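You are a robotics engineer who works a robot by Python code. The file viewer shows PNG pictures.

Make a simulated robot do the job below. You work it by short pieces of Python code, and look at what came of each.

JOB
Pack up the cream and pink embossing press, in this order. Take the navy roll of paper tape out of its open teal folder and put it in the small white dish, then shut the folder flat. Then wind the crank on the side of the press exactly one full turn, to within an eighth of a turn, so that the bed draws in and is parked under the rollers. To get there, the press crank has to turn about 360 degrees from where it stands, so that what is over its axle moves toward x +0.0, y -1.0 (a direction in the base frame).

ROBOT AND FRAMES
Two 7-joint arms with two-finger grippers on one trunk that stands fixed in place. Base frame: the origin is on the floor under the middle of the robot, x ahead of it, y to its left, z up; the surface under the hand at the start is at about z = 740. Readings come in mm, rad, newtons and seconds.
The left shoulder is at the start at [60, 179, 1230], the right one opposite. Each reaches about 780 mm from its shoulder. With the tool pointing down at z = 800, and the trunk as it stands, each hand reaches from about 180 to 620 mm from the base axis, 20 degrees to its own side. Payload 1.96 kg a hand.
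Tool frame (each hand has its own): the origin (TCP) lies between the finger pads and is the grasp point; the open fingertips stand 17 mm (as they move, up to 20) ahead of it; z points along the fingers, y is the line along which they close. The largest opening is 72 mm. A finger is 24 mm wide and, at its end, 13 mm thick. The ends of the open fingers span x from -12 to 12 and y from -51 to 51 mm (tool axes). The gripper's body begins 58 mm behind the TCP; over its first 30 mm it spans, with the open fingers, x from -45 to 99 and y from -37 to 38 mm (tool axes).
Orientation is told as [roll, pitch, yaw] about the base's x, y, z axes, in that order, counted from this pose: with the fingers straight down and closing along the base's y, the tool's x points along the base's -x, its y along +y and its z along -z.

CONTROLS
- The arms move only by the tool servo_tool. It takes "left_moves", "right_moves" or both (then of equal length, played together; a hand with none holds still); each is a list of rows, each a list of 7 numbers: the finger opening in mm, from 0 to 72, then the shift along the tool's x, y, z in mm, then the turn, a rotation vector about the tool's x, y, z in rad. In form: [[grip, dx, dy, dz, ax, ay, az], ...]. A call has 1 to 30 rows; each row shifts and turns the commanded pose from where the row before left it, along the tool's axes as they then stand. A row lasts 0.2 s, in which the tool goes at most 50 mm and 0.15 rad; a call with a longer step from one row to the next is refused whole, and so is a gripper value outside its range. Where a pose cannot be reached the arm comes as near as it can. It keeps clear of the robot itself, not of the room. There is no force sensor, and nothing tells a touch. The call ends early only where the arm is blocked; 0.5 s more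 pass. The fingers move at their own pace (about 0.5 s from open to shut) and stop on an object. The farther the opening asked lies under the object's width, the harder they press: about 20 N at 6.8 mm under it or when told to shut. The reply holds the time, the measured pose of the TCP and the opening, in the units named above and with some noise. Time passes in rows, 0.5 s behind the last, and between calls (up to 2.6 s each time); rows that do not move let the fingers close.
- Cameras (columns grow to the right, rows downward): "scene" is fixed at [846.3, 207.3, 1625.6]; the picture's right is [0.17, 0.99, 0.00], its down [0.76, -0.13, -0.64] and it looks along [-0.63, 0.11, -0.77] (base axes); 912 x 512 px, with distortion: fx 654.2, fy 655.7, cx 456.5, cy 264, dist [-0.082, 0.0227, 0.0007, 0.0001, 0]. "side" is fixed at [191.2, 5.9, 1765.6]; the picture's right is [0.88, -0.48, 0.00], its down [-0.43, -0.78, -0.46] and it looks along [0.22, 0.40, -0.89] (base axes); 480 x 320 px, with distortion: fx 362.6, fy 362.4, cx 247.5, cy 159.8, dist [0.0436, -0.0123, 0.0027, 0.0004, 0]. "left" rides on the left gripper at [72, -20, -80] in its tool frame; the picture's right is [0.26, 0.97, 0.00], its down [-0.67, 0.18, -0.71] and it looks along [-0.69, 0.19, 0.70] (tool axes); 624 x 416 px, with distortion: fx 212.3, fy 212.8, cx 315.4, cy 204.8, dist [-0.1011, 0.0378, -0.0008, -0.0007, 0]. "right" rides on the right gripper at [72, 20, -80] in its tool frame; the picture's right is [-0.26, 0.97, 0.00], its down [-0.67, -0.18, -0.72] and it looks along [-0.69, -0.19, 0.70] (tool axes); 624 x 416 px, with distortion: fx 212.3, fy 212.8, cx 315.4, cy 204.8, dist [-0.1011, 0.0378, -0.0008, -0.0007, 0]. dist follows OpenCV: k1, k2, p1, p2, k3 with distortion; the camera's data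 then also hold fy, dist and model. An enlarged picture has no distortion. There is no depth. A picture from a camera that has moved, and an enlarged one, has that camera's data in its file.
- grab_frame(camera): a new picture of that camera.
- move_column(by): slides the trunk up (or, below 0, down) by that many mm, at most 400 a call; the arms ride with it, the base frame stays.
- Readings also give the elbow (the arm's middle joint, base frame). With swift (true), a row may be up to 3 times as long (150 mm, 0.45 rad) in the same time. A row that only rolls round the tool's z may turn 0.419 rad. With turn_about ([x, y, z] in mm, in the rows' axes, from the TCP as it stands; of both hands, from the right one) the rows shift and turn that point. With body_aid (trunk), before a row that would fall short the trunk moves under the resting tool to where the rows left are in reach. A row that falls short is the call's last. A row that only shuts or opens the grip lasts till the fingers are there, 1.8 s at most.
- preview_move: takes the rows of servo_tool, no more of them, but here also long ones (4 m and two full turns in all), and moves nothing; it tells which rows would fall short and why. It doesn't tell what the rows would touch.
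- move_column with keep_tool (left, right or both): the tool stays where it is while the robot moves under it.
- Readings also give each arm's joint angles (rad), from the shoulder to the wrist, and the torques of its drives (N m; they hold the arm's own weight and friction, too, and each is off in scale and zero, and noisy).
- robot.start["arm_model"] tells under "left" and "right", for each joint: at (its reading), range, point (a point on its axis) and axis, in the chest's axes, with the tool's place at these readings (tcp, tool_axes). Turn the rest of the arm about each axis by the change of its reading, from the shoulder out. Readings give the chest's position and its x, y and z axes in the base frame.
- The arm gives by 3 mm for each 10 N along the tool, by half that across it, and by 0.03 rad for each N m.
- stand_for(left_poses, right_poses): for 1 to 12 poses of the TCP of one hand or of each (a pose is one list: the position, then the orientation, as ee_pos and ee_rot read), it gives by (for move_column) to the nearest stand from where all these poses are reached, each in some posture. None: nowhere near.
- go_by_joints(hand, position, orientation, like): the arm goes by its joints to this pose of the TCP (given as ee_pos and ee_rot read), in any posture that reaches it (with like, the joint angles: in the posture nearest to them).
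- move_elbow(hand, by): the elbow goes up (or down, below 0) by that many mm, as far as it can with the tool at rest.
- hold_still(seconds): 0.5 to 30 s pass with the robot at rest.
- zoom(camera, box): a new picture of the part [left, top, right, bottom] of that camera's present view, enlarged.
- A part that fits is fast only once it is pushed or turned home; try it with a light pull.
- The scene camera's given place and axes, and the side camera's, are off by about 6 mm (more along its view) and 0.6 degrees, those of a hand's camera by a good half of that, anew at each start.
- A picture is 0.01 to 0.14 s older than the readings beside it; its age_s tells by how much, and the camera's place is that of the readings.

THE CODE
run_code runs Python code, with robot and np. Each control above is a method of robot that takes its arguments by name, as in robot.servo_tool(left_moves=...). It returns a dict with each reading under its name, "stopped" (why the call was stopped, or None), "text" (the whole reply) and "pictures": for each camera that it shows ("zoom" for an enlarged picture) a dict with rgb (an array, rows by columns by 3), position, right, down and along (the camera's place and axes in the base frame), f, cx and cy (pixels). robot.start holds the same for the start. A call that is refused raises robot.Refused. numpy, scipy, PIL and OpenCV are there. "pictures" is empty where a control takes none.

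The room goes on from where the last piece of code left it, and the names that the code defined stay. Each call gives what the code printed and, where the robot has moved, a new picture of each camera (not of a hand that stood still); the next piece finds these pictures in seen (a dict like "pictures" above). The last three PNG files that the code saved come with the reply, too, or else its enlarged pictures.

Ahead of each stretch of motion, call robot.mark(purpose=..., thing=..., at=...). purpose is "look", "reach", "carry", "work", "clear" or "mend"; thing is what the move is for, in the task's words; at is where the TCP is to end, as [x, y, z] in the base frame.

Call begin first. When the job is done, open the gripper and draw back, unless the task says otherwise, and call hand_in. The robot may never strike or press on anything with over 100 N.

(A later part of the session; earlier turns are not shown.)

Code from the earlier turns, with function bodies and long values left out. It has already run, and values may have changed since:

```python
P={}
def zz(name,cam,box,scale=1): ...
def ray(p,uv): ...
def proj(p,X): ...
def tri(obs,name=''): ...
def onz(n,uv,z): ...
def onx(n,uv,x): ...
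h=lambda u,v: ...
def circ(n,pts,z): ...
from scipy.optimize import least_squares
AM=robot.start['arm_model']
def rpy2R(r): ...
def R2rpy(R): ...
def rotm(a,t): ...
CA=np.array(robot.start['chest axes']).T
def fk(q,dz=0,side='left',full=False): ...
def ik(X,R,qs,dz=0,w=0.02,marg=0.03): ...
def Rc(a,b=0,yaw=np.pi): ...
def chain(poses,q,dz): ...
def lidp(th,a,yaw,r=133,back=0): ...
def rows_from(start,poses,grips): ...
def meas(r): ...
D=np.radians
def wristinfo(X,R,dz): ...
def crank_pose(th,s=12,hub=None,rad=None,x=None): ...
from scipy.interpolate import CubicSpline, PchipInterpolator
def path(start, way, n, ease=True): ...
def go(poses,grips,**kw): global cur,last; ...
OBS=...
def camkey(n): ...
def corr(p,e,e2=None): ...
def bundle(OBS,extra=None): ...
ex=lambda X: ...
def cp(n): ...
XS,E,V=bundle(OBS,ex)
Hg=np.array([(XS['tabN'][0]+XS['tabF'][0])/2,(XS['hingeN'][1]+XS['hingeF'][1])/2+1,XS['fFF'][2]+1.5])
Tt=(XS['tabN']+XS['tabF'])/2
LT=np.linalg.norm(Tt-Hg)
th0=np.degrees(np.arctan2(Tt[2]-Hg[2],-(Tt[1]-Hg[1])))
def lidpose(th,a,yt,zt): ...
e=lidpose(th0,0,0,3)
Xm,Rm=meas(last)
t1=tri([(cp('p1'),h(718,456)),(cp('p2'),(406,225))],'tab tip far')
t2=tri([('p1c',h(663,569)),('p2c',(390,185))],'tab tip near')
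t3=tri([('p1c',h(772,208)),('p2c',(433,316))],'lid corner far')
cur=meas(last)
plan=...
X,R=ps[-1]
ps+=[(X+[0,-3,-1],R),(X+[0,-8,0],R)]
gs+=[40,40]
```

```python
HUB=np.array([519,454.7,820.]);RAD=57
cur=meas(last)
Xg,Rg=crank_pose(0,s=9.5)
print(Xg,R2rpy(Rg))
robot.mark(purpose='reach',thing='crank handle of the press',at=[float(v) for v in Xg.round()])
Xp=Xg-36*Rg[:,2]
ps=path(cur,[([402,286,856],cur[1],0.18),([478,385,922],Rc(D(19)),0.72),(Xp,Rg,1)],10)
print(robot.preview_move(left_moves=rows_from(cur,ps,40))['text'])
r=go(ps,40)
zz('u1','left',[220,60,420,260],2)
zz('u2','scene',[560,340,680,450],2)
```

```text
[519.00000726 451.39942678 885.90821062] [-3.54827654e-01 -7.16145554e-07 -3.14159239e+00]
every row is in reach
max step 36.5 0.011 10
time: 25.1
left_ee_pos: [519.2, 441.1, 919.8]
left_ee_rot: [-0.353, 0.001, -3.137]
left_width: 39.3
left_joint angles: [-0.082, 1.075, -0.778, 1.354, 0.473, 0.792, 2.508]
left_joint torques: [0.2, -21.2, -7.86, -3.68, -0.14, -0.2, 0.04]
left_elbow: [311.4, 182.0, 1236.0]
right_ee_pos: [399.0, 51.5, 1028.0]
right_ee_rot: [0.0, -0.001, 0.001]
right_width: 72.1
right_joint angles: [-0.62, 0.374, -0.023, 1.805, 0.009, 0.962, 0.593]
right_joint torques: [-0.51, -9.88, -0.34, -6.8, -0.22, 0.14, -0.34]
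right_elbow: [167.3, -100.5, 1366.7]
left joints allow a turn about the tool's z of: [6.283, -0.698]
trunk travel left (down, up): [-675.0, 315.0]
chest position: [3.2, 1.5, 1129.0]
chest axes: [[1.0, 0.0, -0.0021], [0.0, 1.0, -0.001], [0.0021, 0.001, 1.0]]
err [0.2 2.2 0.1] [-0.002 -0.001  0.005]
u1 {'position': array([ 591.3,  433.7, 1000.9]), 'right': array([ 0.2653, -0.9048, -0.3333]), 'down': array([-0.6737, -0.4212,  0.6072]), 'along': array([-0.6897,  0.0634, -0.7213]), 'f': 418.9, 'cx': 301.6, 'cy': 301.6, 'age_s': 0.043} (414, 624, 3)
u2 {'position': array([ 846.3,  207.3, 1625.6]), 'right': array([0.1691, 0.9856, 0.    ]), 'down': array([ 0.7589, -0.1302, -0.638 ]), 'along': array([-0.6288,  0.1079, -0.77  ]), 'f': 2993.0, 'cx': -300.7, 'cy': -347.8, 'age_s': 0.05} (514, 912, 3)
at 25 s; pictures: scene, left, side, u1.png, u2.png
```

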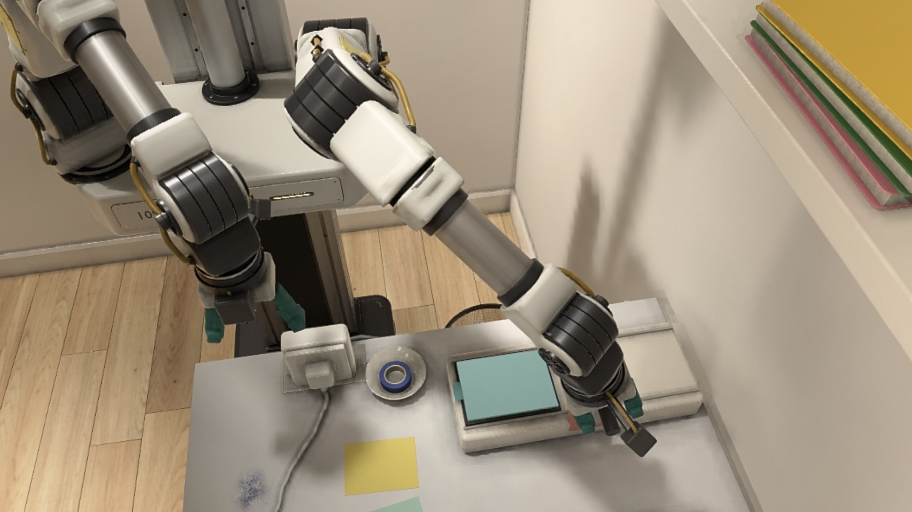

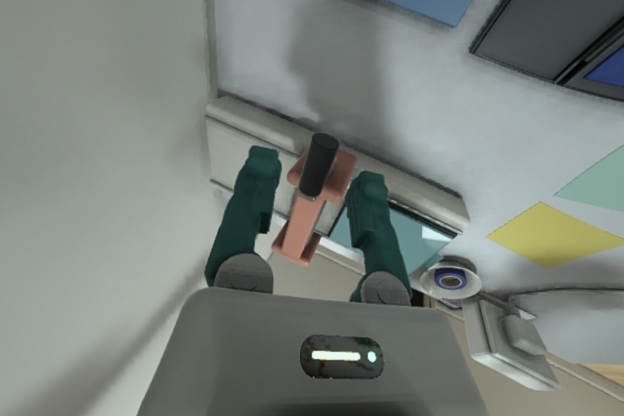

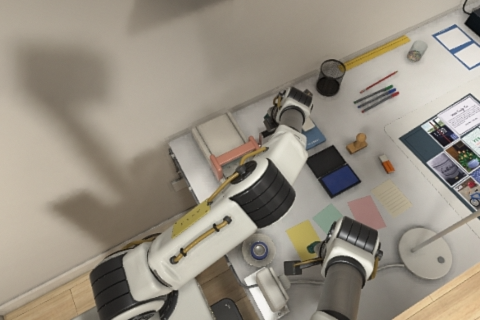

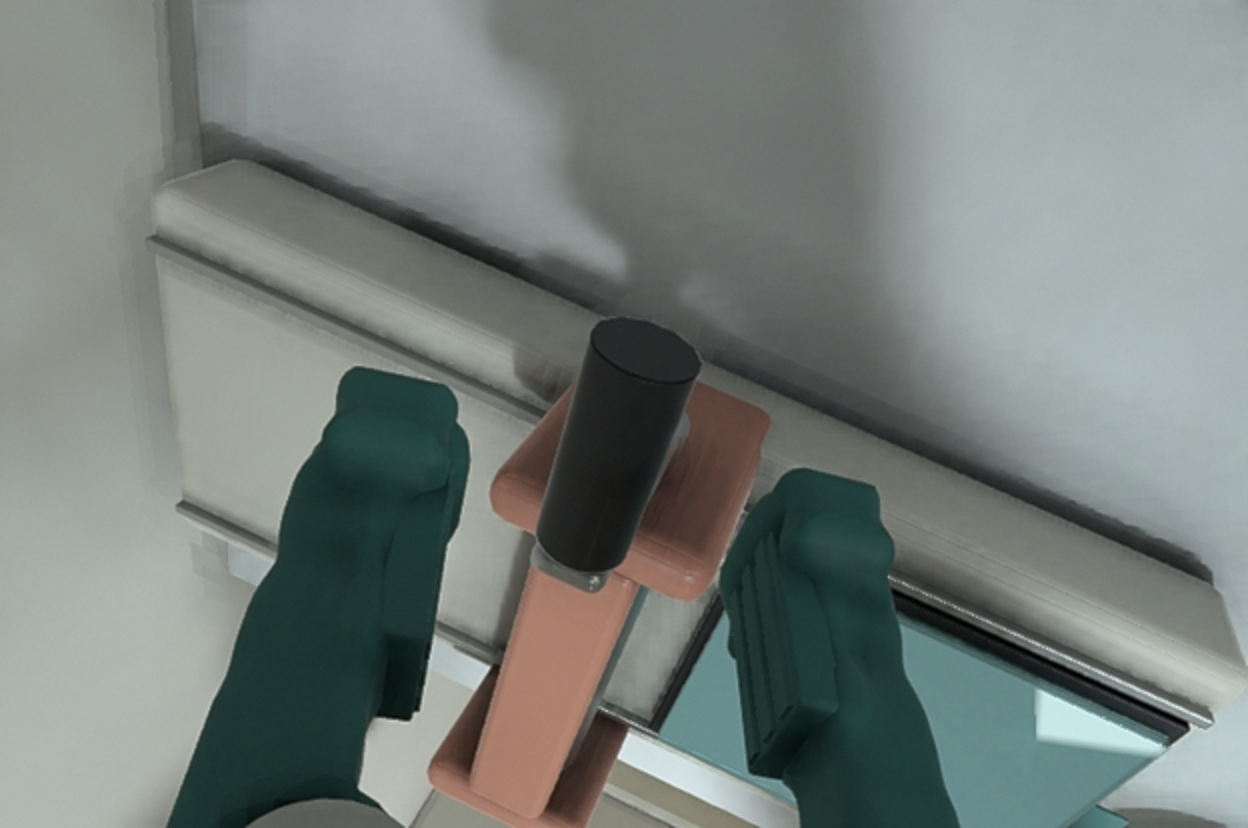

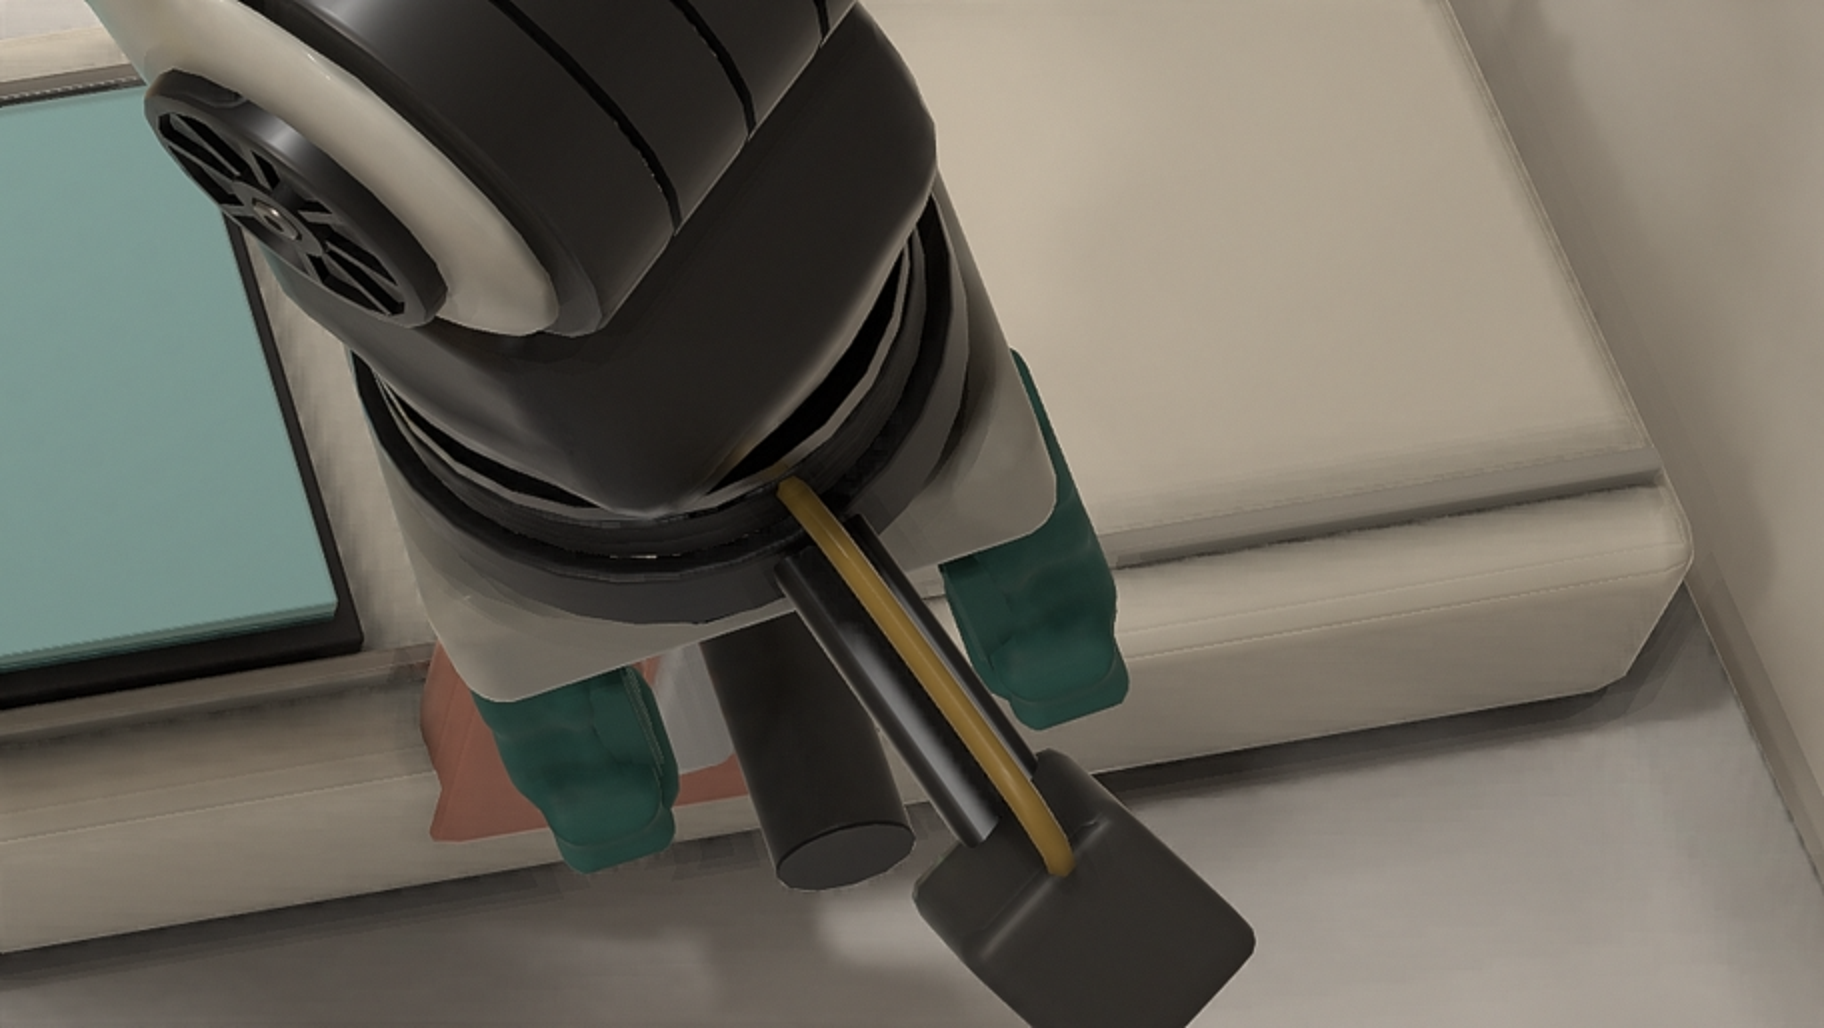

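```python
OBS['hend'].append(('u1',h(645,350)));OBS['armc'].append(('u1',h(595,581)))
OBS['rail']=[('m1',h(330,95)),('p1',h(1063,148)),('s2',(628,497)),('r1',h(692,535)),('m8',h(303,112)),('u1',h(1210,716))]
OBS['y1']+= [('p1',h(1170,271)),('q1',h(1020,362))]
OBS['dot1'].append(('p1',h(817,423)));OBS['dot2'].append(('p1',h(937,219)))
XS,E,V=bundle(OBS,ex)
for n in ('s3','d3','m6','m7','u1','p1','m2'): cp(n)
def tang(n,uv,c):
    o,d=ray(P[n],uv);d2=d[1:]/np.linalg.norm(d[1:]);w=c-o[1:]
    return abs(w[0]*d2[1]-w[1]*d2[0])
def f(v):
    c=v[:2];rh=v[2];xh=v[3]
    res=[np.linalg.norm(onx('s3c',p,xh)[1:]-c)-rh for p in [(361,345),(366,355),(380,360),(400,361),(430,356),(460,343),(473,331),(372,323)]]
    res+=[2*(tang('m6c',h(545,212),c)-rh),tang('d3c',h(428,458),c)-rh]
    res+=[np.linalg.norm(onx('u1c',h(690,425),xh)[1:]-c)-rh, np.linalg.norm(onx('d3c',h(442,440),xh)[1:]-c)-rh]
    return res
s=least_squares(f,[455,820,9,484]);print('hub',s.x.round(1),np.round(s.fun,1))
def f2(v):
    c=v[:2];rh=v[2];xh=v[3]
    res=[np.linalg.norm(onx('s3c',p,xh)[1:]-c)-rh for p in [(517,455),(657,420),(580,407),(590,470)]]
    res+=[np.linalg.norm(onx('u1c',h(*p),xh)[1:]-c)-rh for p in [(591,338),(625,318),(700,362),(665,383)]]
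    res+=[tang('m7c',h(*p),c)-rh for p in [(500,313),(500,613)]]
    return res
s2=least_squares(f2,[455,877,9,528]);print('handle',s2.x.round(1),np.round(s2.fun,1))
print('radius',np.linalg.norm(s2.x[:2]-s.x[:2]))
print('cheek face',tri([('s3c',(166,425)),('u1c',h(768,413))]))
Xm,Rm=meas(last)
def tool_on_x(n,uv,x):
    o,d=ray(P[n],uv);o=Rm.T@(o-Xm);d=Rm.T@d;return (o+d*(x-o[0])/d[0]).round(1)
for nm,p,x in [('tip in near',(790,470),9),('tip out near',(878,487),9),('T far',(721,580),-12),('pad top far',(752,772),-7),('pad top near',(797,705),7),('pad low near',(775,535),7),('L tip in',(455,390),9),('L tip out',(347,368),9),('L T',(469,450),-12)]:
    print(nm,tool_on_x('u1c',h(*p),x))
```

```text
lidTN [352.4 428.4 928.3] [0.5 0.5 1.5]
lidTF [445.2 428.7 928.1] [0.6 0.5 1.5]
hingeN [351.7 415.  800.8] [0.6 0.6 1.6]
hingeF [446.4 414.9 800.4] [0.7 0.7 1.9]
tape [398.8 331.4 814.6] [0.5 0.6 1.7]
fFF [445.9 287.3 799.6] [0.6 0.6 1.6]
fFN [352.3 287.5 799.6] [0.5 0.6 1.6]
armc [481.8 448.7 882. ] [0.6 0.6 1.5]
hend [528.5 454.5 876.1] [0.6 0.6 1.5]
y1 [429.  212.6 741.6] [0.6 0.7 1.7]
y2 [503.8 208.4 741.6] [0.8 0.8 1.8]
tabN [385.2 429.7 939.2] [0.6 0.6 1.6]
tabF [412.1 429.7 939.7] [0.6 0.6 1.6]
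levB [634.2 554.1 800.1] [1.3 1.3 1.9]
hub [483.9 454.2 818.9] [0.8 1.  2.2]
dish [330.7 198.8 761.1] [0.9 0.9 2.4]
dot1 [363.2 300.1 799.5] [0.5 0.5 1.6]
dot2 [430.2 300.1 799.6] [0.5 0.5 1.6]
rail [452.9 281.2 794.7] [0.6 0.6 1.7]
{'scene': [-1.339, 0.371, 6.058, 0.003, -0.003, 0.001], 'side': [-0.344, 0.647, 2.858, 0.0, 0.0, 0.003], 'left': [-0.06, -1.272, -2.629, 0.0, -0.001, 0.001], 'right': [-2.127, -1.397, 0.277, 0.002, -0.002, -0.004]} rms 0.48
hub [455.3 819.6   9.3 484.4] [-0.2  0.   0.1  0.2  0.4  0.2 -0.5  0.5 -0.2  0.5 -0.8 -0. ]
handle [454.6 875.7   9.7 528.2] [-0.3 -0.   1.   1.2 -0.4 -0.3 -0.3  0.  -0.4 -0.5]
radius 56.12492405239332
 [466.7 429.7 761.6] [[-0.2, 0.1, 0.1], [0.2, -0.1, -0.1]]
cheek face [466.73969448 429.69334673 761.64091824]
tip in near [ 9.  24.  20.5]
tip out near [ 9.  38.6 21.3]
T far [-12.   20.7  17.2]
pad top far [ -7.   18.8 -22.5]
pad top near [  7.   18.5 -22.5]
pad low near [ 7.  20.4  7.1]
L tip in [  9.  -25.7  21.5]
L tip out [  9.  -40.2  20.9]
L T [-12.  -22.5  37.3]
at 25 s; pictures: none, as the robot has not moved
```

```python
HUB=np.array([520.5,454.7,819.3]);RAD=56.5
aS=PchipInterpolator([0,45,90,135,170,190,225,270,315,360,400],[20,17,13,10,9,10,15.5,19,20,20,20])
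def crank_pose(th,s=8.5,hub=None,rad=None):
    hub=HUB if hub is None else hub; rad=RAD if rad is None else rad
    t=D(th);C=hub+rad*np.array([0,-np.sin(t),np.cos(t)])
    b=3.0*np.exp(-((th-170)/45)**2)
    R=Rc(D(float(aS(th))),D(b));return C-s*R[:,2],R
cur=meas(last)
pv=robot.preview_move(left_moves=rows_from(cur,[crank_pose(t) for t in np.linspace(0,360,30)],30))['text']
print(pv)
print([ (t,np.round(wristinfo(*crank_pose(t),-100),2).tolist()) for t in range(135,300,15)])
if 'every row' in pv:
    ps=path(cur,[(*crank_pose(0),1)],4)
    r=go(ps+[ps[-1]],[39,36,32,32,11])
    zz('v1','left',[220,60,420,260],2)
    zz('v2','scene',[560,350,680,460],2)
```

```text
every row is in reach
[(135, [531.68, 0.83]), (150, [542.11, 0.87]), (165, [551.39, 0.91]), (180, [557.58, 0.93]), (195, [560.04, 0.93]), (210, [558.72, 0.89]), (225, [556.42, 0.86]), (240, [554.31, 0.85]), (255, [551.36, 0.84]), (270, [547.57, 0.84]), (285, [542.75, 0.84])]
max step 10.6 0.002 5
time: 27.5
left_ee_pos: [521.6, 452.8, 884.0]
left_ee_rot: [-0.345, -0.005, 3.14]
left_width: 18.7
left_joint angles: [-0.024, 1.166, -0.738, 1.285, 0.496, 0.761, 2.501]
left_joint torques: [1.94, -25.38, -9.84, -4.2, -0.55, -0.41, -0.07]
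left_elbow: [316.2, 198.1, 1208.9]
right_ee_pos: [399.8, 52.3, 1027.3]
right_ee_rot: [0.0, 0.001, 0.001]
right_width: 72.1
right_joint angles: [-0.62, 0.374, -0.023, 1.805, 0.009, 0.962, 0.593]
right_joint torques: [-0.46, -9.89, -0.24, -6.65, -0.18, 0.13, -0.31]
right_elbow: [167.3, -100.5, 1366.7]
left joints allow a turn about the tool's z of: [6.283, -0.698]
trunk travel left (down, up): [-675.0, 315.0]
chest position: [3.6, 1.6, 1128.9]
chest axes: [[1.0, -0.0001, -0.0025], [0.0001, 1.0, -0.0011], [0.0025, 0.0011, 1.0]]
err [1.1 1.  0.2] [-0.004  0.005 -0.002]
v1 {'position': array([593.1, 443.4, 965. ]), 'right': array([ 0.2577, -0.9091, -0.3274]), 'down': array([-0.6729, -0.4119,  0.6143]), 'along': array([-0.6934,  0.062 , -0.7179]), 'f': 418.9, 'cx': 301.6, 'cy': 301.6, 'age_s': 0.036} (414, 624, 3)
v2 {'position': array([ 846.3,  207.3, 1625.6]), 'right': array([0.1691, 0.9856, 0.    ]), 'down': array([ 0.7589, -0.1302, -0.638 ]), 'along': array([-0.6288,  0.1079, -0.77  ]), 'f': 2986.1, 'cx': -299.3, 'cy': -392.7, 'age_s': 0.043} (514, 912, 3)
at 28 s; pictures: scene, left, side, v1.png, v2.png
```

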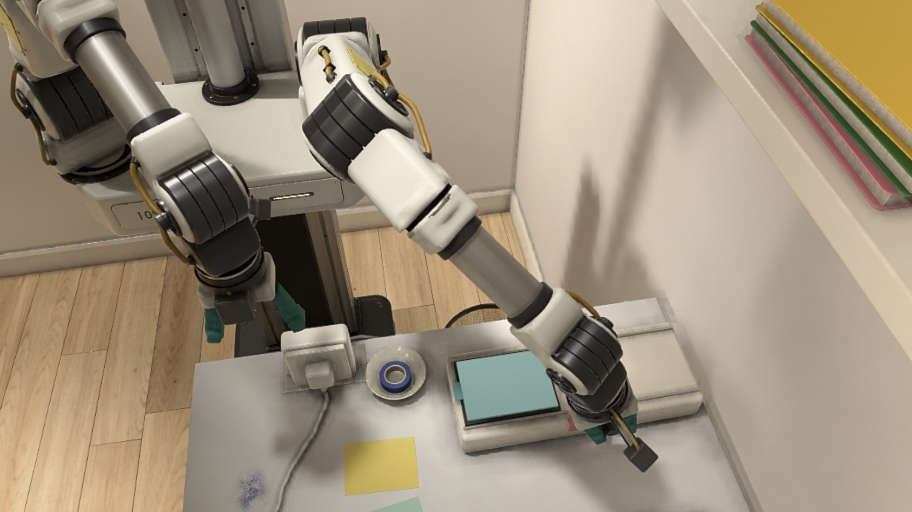

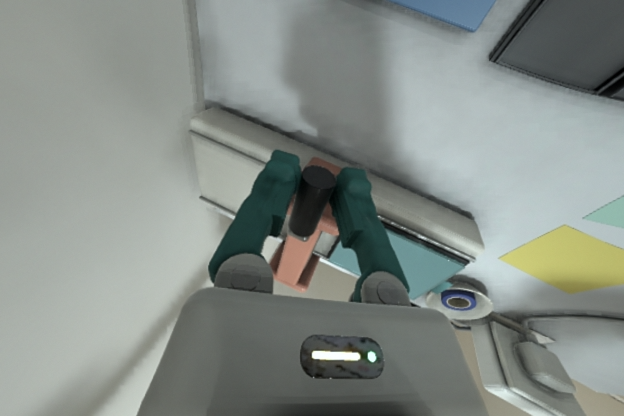

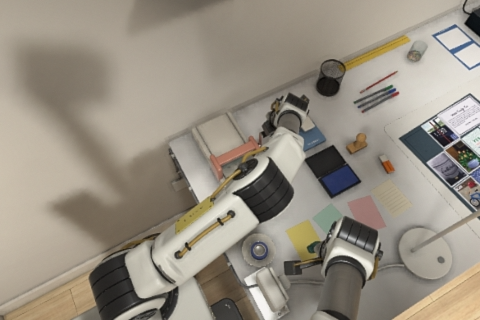

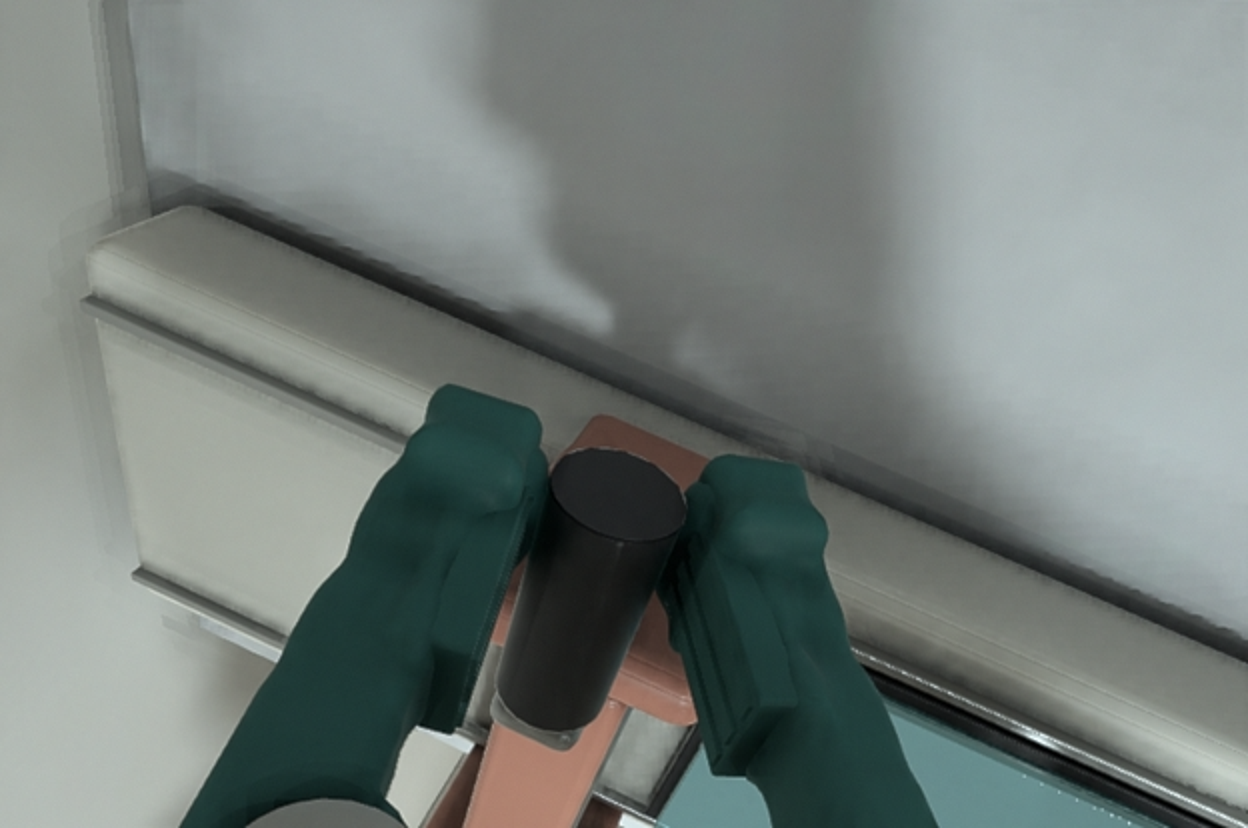

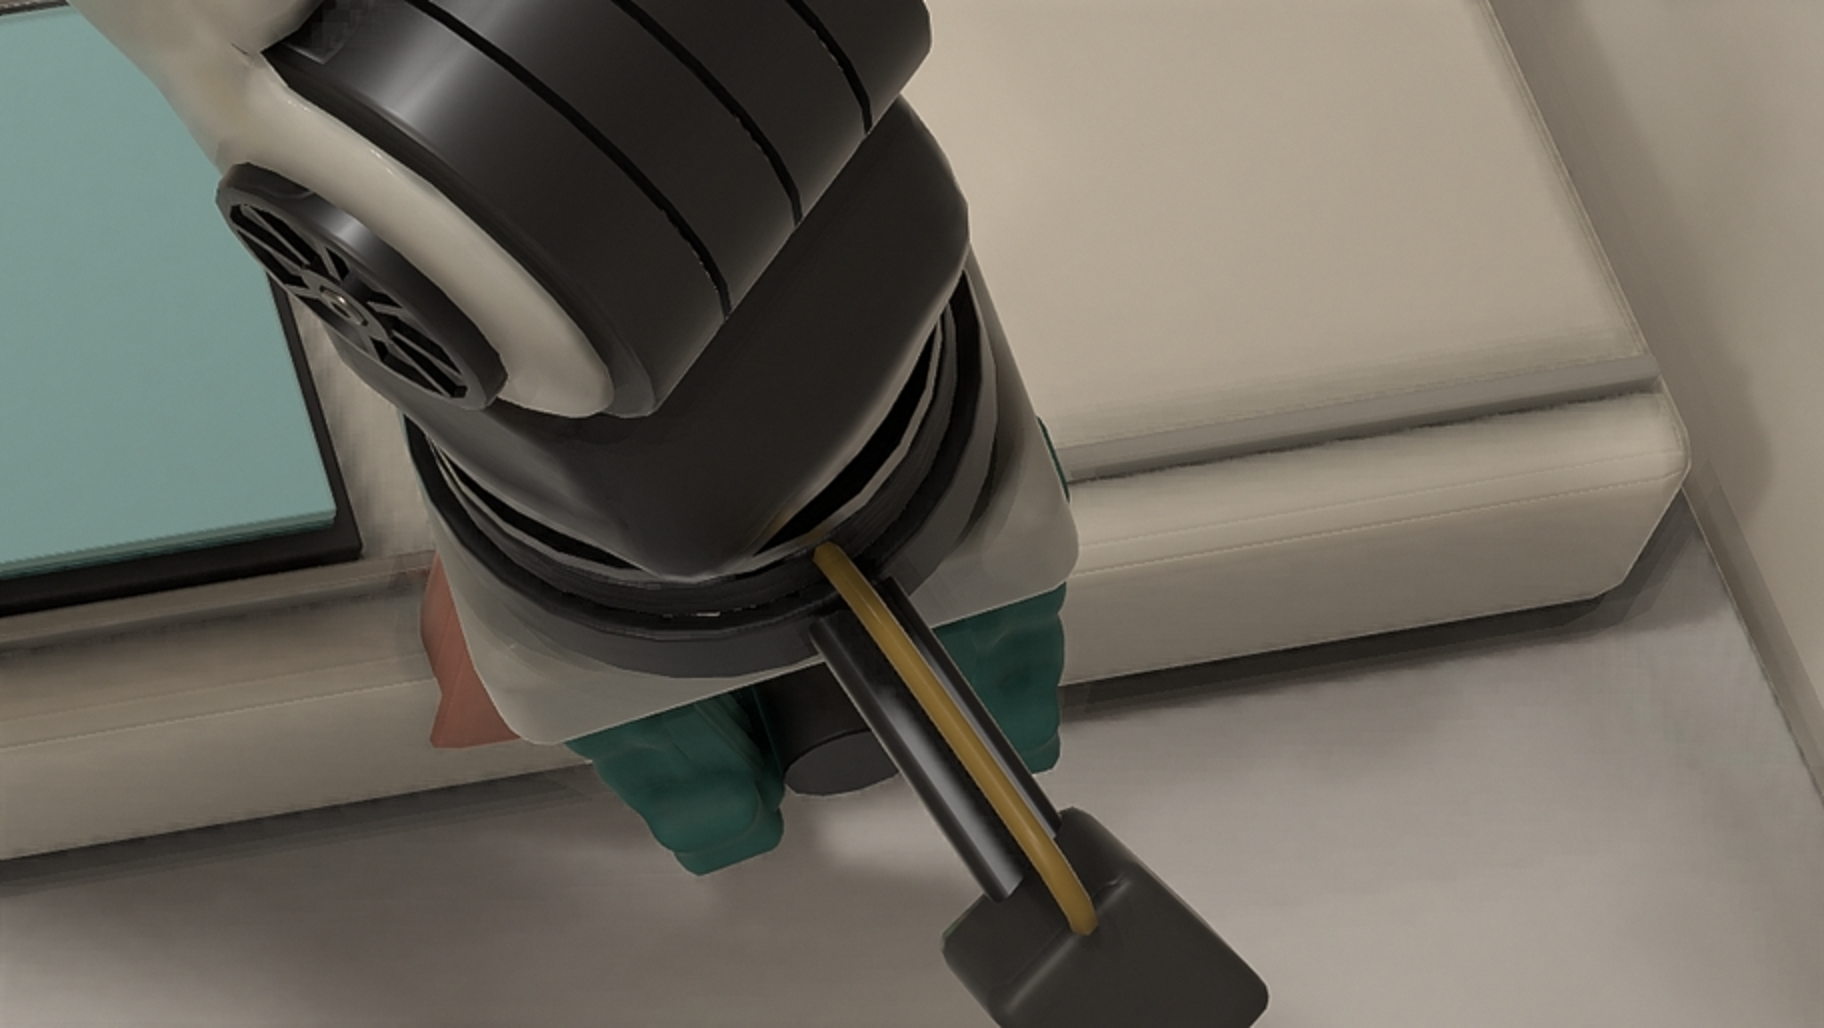

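```python
Xm,Rm=meas(last)
print('handle in tool',tool_on_x(cp('v1'),h(619,495),6.7))
robot.mark(purpose='work',thing='crank of the press',at=[float(v) for v in crank_pose(360)[0].round()])
ths=[4,12,22,33,44,55,66,77,88,99,110,120]
r=go([crank_pose(t) for t in ths],11)
zz('w1','left',[220,60,420,260],2)
zz('w2','scene',[440,310,720,480],2)
```

```text
handle in tool [6.7 0.7 8.2]
max step 10.8 0.018 12
time: 30.9
left_ee_pos: [521.8, 402.6, 798.4]
left_ee_rot: [-0.186, -0.012, 3.14]
left_width: 11.3
left_joint angles: [0.028, 1.304, -0.592, 1.211, 0.588, 0.738, 2.492]
left_joint torques: [2.5, -24.59, -9.07, -3.83, -0.46, -0.4, -0.03]
left_elbow: [326.8, 202.8, 1174.1]
right_ee_pos: [398.0, 52.1, 1028.5]
right_ee_rot: [0.002, 0.001, 0.001]
right_width: 72.1
right_joint angles: [-0.62, 0.374, -0.023, 1.803, 0.009, 0.963, 0.593]
right_joint torques: [-0.81, -9.49, -0.18, -7.36, -0.18, 0.1, -0.21]
right_elbow: [167.3, -100.5, 1366.7]
left joints allow a turn about the tool's z of: [6.283, -0.698]
trunk travel left (down, up): [-675.0, 315.0]
chest position: [2.4, 0.3, 1128.8]
chest axes: [[1.0, -0.0003, -0.0024], [0.0003, 1.0, -0.0002], [0.0024, 0.0002, 1.0]]
err [ 1.2 -1.6 -1. ] [-0.002 -0.003 -0.004]
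w1 {'position': array([594.4, 407. , 878.8]), 'right': array([ 0.2601, -0.9483, -0.1823]), 'down': array([-0.6657, -0.3128,  0.6774]), 'along': array([-0.6994, -0.0548, -0.7126]), 'f': 418.9, 'cx': 301.6, 'cy': 301.6, 'age_s': 0.033} (414, 624, 3)
w2 {'position': array([ 846.3,  207.3, 1625.6]), 'right': array([0.1691, 0.9856, 0.    ]), 'down': array([ 0.7589, -0.1302, -0.638 ]), 'along': array([-0.6288,  0.1079, -0.77  ]), 'f': 1931.4, 'cx': 83.2, 'cy': -135.5, 'age_s': 0.04} (514, 912, 3)
at 31 s; pictures: scene, left, side, w1.png, w2.png
```

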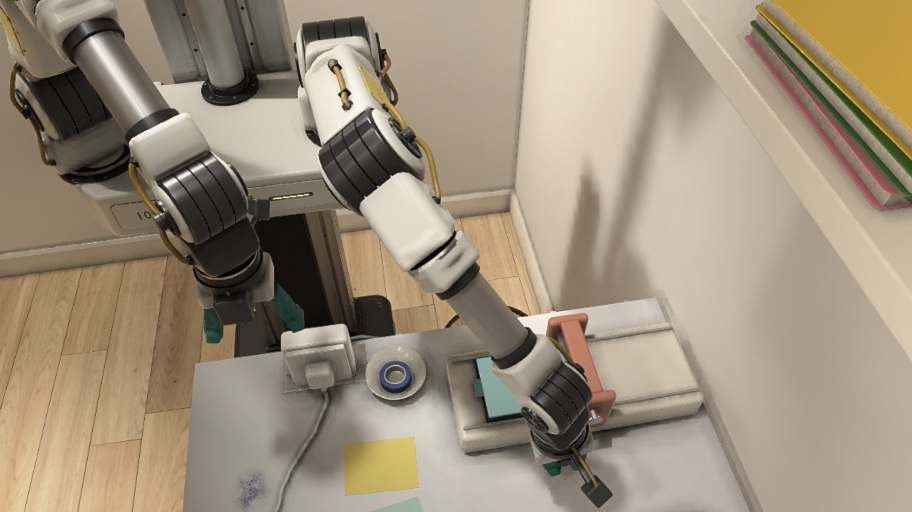

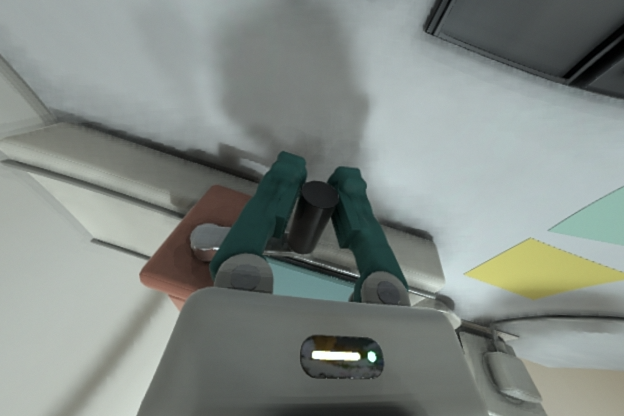

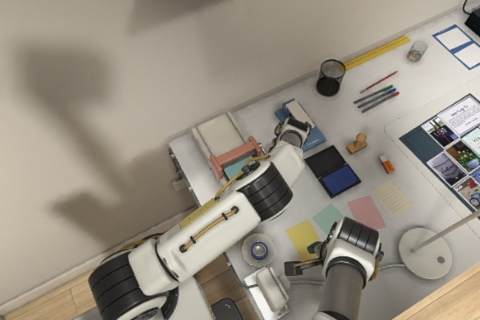

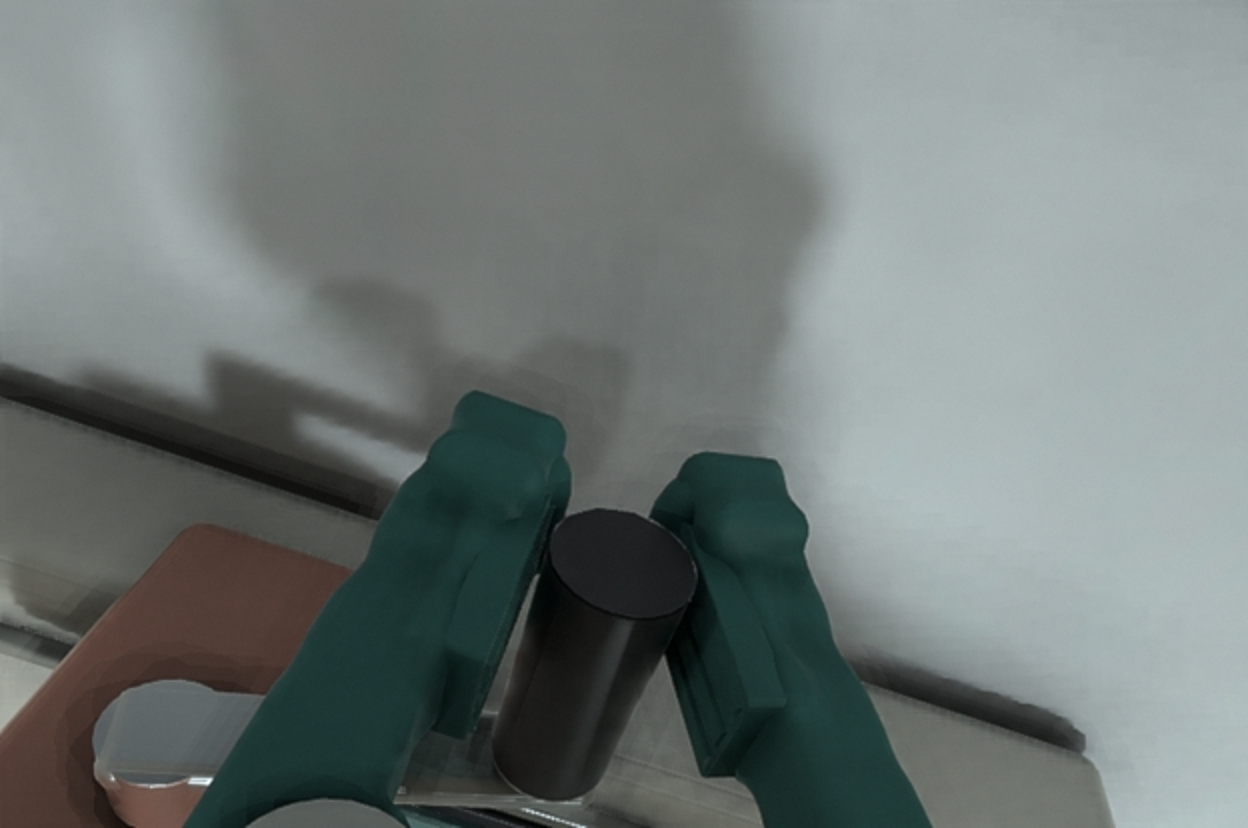

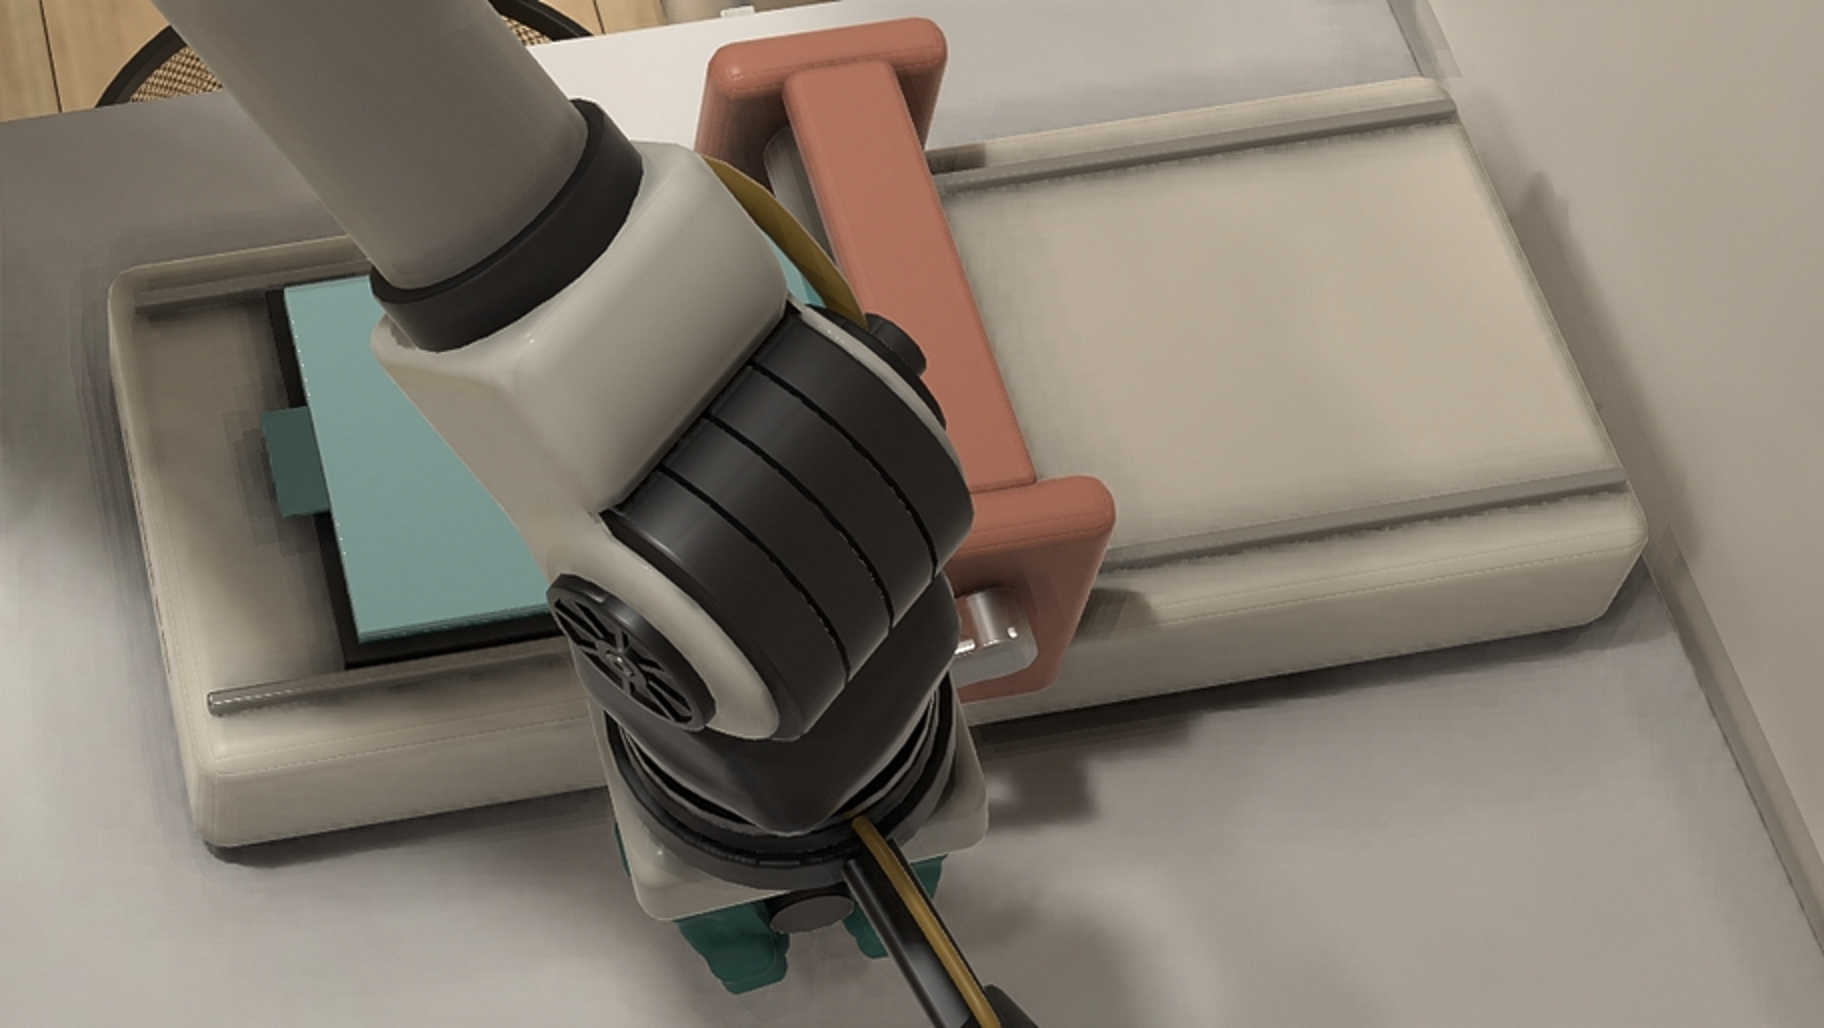

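```python
Xm,Rm=meas(last)
cp('w1');cp('w2')
he=tri([('w1c',h(623,563)),('w2c',h(812,911))],'handle end')
print(onx('w1c',h(623,563),528.3),'tool',Rm.T@(onx('w1c',h(623,563),528.3)-Xm))
pts=[(94,740),(110,703),(150,682),(180,680),(215,691),(110,775),(150,786)]
Y=np.array([onx('w1c',h(*p),484.4)[1:] for p in pts]);print(Y.round(1))
A=np.c_[2*Y,np.ones(len(Y))];s=np.linalg.lstsq(A,(Y**2).sum(1),rcond=None)[0];print('hub',s[:2],np.sqrt(s[2]+s[0]**2+s[1]**2))
hc=onx('w1c',h(623,563),528.3)
print('angle',np.degrees(np.arctan2(-(hc[1]-HUB[1]),hc[2]-HUB[2])),np.linalg.norm(hc[1:]-HUB[1:]))
print('bed',onz('w2c',h(357,641),802),'was',XS['fFF'])
# gravity model from free-air readings
DATA=[([0.66,0.25,-0.037,1.977,0.012,0.913,-0.703],[0.26,-14.27,-0.45,-5.31,-0.02,0.04,0.01]),
([0.66,0.257,-0.037,1.976,0.012,0.909,-0.703],[0.5,-13.44,-0.21,-5.35,-0.02,0.01,-0.04]),
([0.253,0.686,-0.19,1.99,0.264,0.482,0.937],[0.54,-17.03,-1.57,-3.18,-0.02,0.05,0.1]),
([0.295,0.826,-0.152,1.937,0.291,0.401,0.904],[1.02,-17.3,-1.24,-2.57,-0.05,0.06,-0.04]),
([-0.126,0.738,-0.183,2.307,0.827,0.157,1.817],[0.29,-14.99,-1.22,-1.27,-0.09,-0.02,-0.07]),
([0.049,0.853,-0.024,2.264,0.86,0.028,1.754],[0.4,-16.05,-0.22,-0.5,-0.09,-0.1,-0.03]),
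([-0.066,0.733,-0.147,2.321,0.855,0.134,1.787],[0.64,-14.63,-1.02,-1.56,-0.07,-0.01,-0.04]),
([0.082,0.653,-0.707,1.765,0.522,0.925,2.133],[0.47,-16.92,-4.7,-4.79,-0.02,0.05,0.03]),
([-0.405,0.682,-0.829,2.086,0.445,0.511,2.477],[0.08,-13.97,-5.59,-3.27,-0.16,-0.18,0.04]),
([-0.405,0.925,-0.593,2.056,0.625,0.312,2.557],[0.01,-15.06,-5.34,-2.31,-0.06,-0.12,0.05]),
([-0.082,1.075,-0.778,1.354,0.473,0.792,2.508],[0.2,-21.2,-7.86,-3.68,-0.14,-0.2,0.04])]
def jac(q,pt,upto=7):
    m=AM['left'];R=np.eye(3);_,_,pts=fk(q,full=True);J=np.zeros((7,3))
    for i in range(7):
        ax=CA@R@np.array(m['axis'][i])
        if i<upto: J[i]=np.cross(ax,(pt-pts[i])/1000)
        R=R@rotm(m['axis'][i],q[i]-m['at'][i])
    return J
def regr(q):
    X,R,pts=fk(q,full=True)
    cols=[jac(q,p,u)[:,2] for p,u in ((pts[2],3),(pts[3],3),(pts[4],5),(pts[5],5),(X,7),(X+80*R[:,0],7))]
    return np.c_[np.array(cols).T,np.eye(7)]
A=np.vstack([regr(np.array(q)) for q,t in DATA]);b=np.concatenate([t for q,t in DATA])
Wt=np.tile(1/np.array([.3,.4,.3,.25,.05,.06,.05]),len(DATA))
gm=np.linalg.lstsq(A*Wt[:,None],b*Wt,rcond=None)[0];print(gm.round(2),(A@gm-b).reshape(-1,7).std(0).round(2))
def force(q,t):
    q=np.array(q);dt=np.array(t)-regr(q)@gm;X,R=fk(q);w=Wt[:7]*[1,1,1,1,.3,.3,.3]
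    F=np.linalg.lstsq(jac(q,X)*w[:,None],dt*w,rcond=None)[0]
    return F.round(1),dt.round(2)
print('grip',force([-0.024,1.166,-0.738,1.285,0.496,0.761,2.501],[1.94,-25.38,-9.84,-4.2,-0.55,-0.41,-0.07]))
print('now (force by hand on the handle)',force(last['left_joint angles'],last['left_joint torques']))
```

```text
handle end [527.5 401.6 801.4] [[-0.3, 0.4, 0.2], [0.3, -0.4, -0.2]]
[528.3        401.2324755  801.86962287] tool [ 6.46006712  0.67774383 -3.73719175]
[[462.6 822.5]
 [464.2 816.3]
 [461.3 811.1]
 [457.8 809.2]
 [452.3 809.2]
 [457.8 826.7]
 [452.4 826.5]]
hub [455.10590899 817.84983794] 9.079980321116848
angle 108.05593370804414 56.23694713137469
bed [447.17319301 316.25632786 802.        ] was [445.88986853 287.3284751  799.60215861]
[-2.3177e+02  9.4580e+01  2.0960e+01  1.2100e+01  3.4500e+00  6.1000e-01
  4.0000e-01  1.2200e+00 -1.3000e-01  9.7000e-01 -5.0000e-02  0.0000e+00
  0.0000e+00] [0.27 0.68 0.2  0.3  0.04 0.04 0.05]
grip (array([-3.5,  0.3, 10.3]), array([ 1.54, -4.93, -2.63, -0.3 , -0.39, -0.22, -0.09]))
now (force by hand on the handle) (array([-2.6,  2.9,  8.5]), array([ 2.1 , -3.63, -2.99, -0.12, -0.36, -0.28, -0.04]))
at 31 s; pictures: none, as the robot has not moved
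```

```python
HUB=np.array([520.5,454.9,818.9]);RAD=56.4
tgt=crank_pose(108,s=10)
robot.mark(purpose='mend',thing='crank handle of the press',at=[float(v) for v in tgt[0].round()])
X,R=cur
r=go([(X,R),((X+tgt[0])/2,tgt[1]),tgt],25)
print(force(last['left_joint angles'],last['left_joint torques']))
zz('x1','left',[200,100,400,280],2)
Xm,Rm=meas(last)
```

```text
max step 6.4 0.016 3
time: 32.1
left_ee_pos: [521.1, 398.8, 812.5]
left_ee_rot: [-0.201, -0.01, -3.143]
left_width: 24.8
left_joint angles: [-0.003, 1.264, -0.607, 1.258, 0.579, 0.731, 2.501]
left_joint torques: [0.27, -22.75, -6.55, -3.65, -0.13, -0.07, -0.02]
left_elbow: [326.5, 197.1, 1185.0]
right_ee_pos: [397.7, 52.6, 1028.5]
right_ee_rot: [0.0, 0.001, 0.001]
right_width: 72.1
right_joint angles: [-0.62, 0.374, -0.023, 1.805, 0.009, 0.963, 0.592]
right_joint torques: [-0.43, -9.21, -0.98, -6.82, -0.2, 0.13, -0.31]
right_elbow: [167.3, -100.5, 1366.7]
left joints allow a turn about the tool's z of: [6.283, -0.698]
trunk travel left (down, up): [-675.0, 315.0]
chest position: [1.8, 1.5, 1129.7]
chest axes: [[1.0, 0.0, -0.0021], [0.0, 1.0, -0.001], [0.0021, 0.001, 1.0]]
err [ 0.5 -0.4  1.2] [-0.002  0.002 -0.003]
(array([-1.6, -1.2,  4.4]), array([-0.13, -1.95, -0.3 ,  0.06, -0.02,  0.05, -0.03]))
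x1 {'position': array([592.4, 403.2, 893. ]), 'right': array([ 0.2608, -0.9454, -0.1955]), 'down': array([-0.6673, -0.3228,  0.6711]), 'along': array([-0.6976, -0.0446, -0.7151]), 'f': 468.9, 'cx': 348.2, 'cy': 241.4, 'age_s': 0.038} (414, 624, 3)
at 32 s; pictures: scene, left, side, x1.png
```

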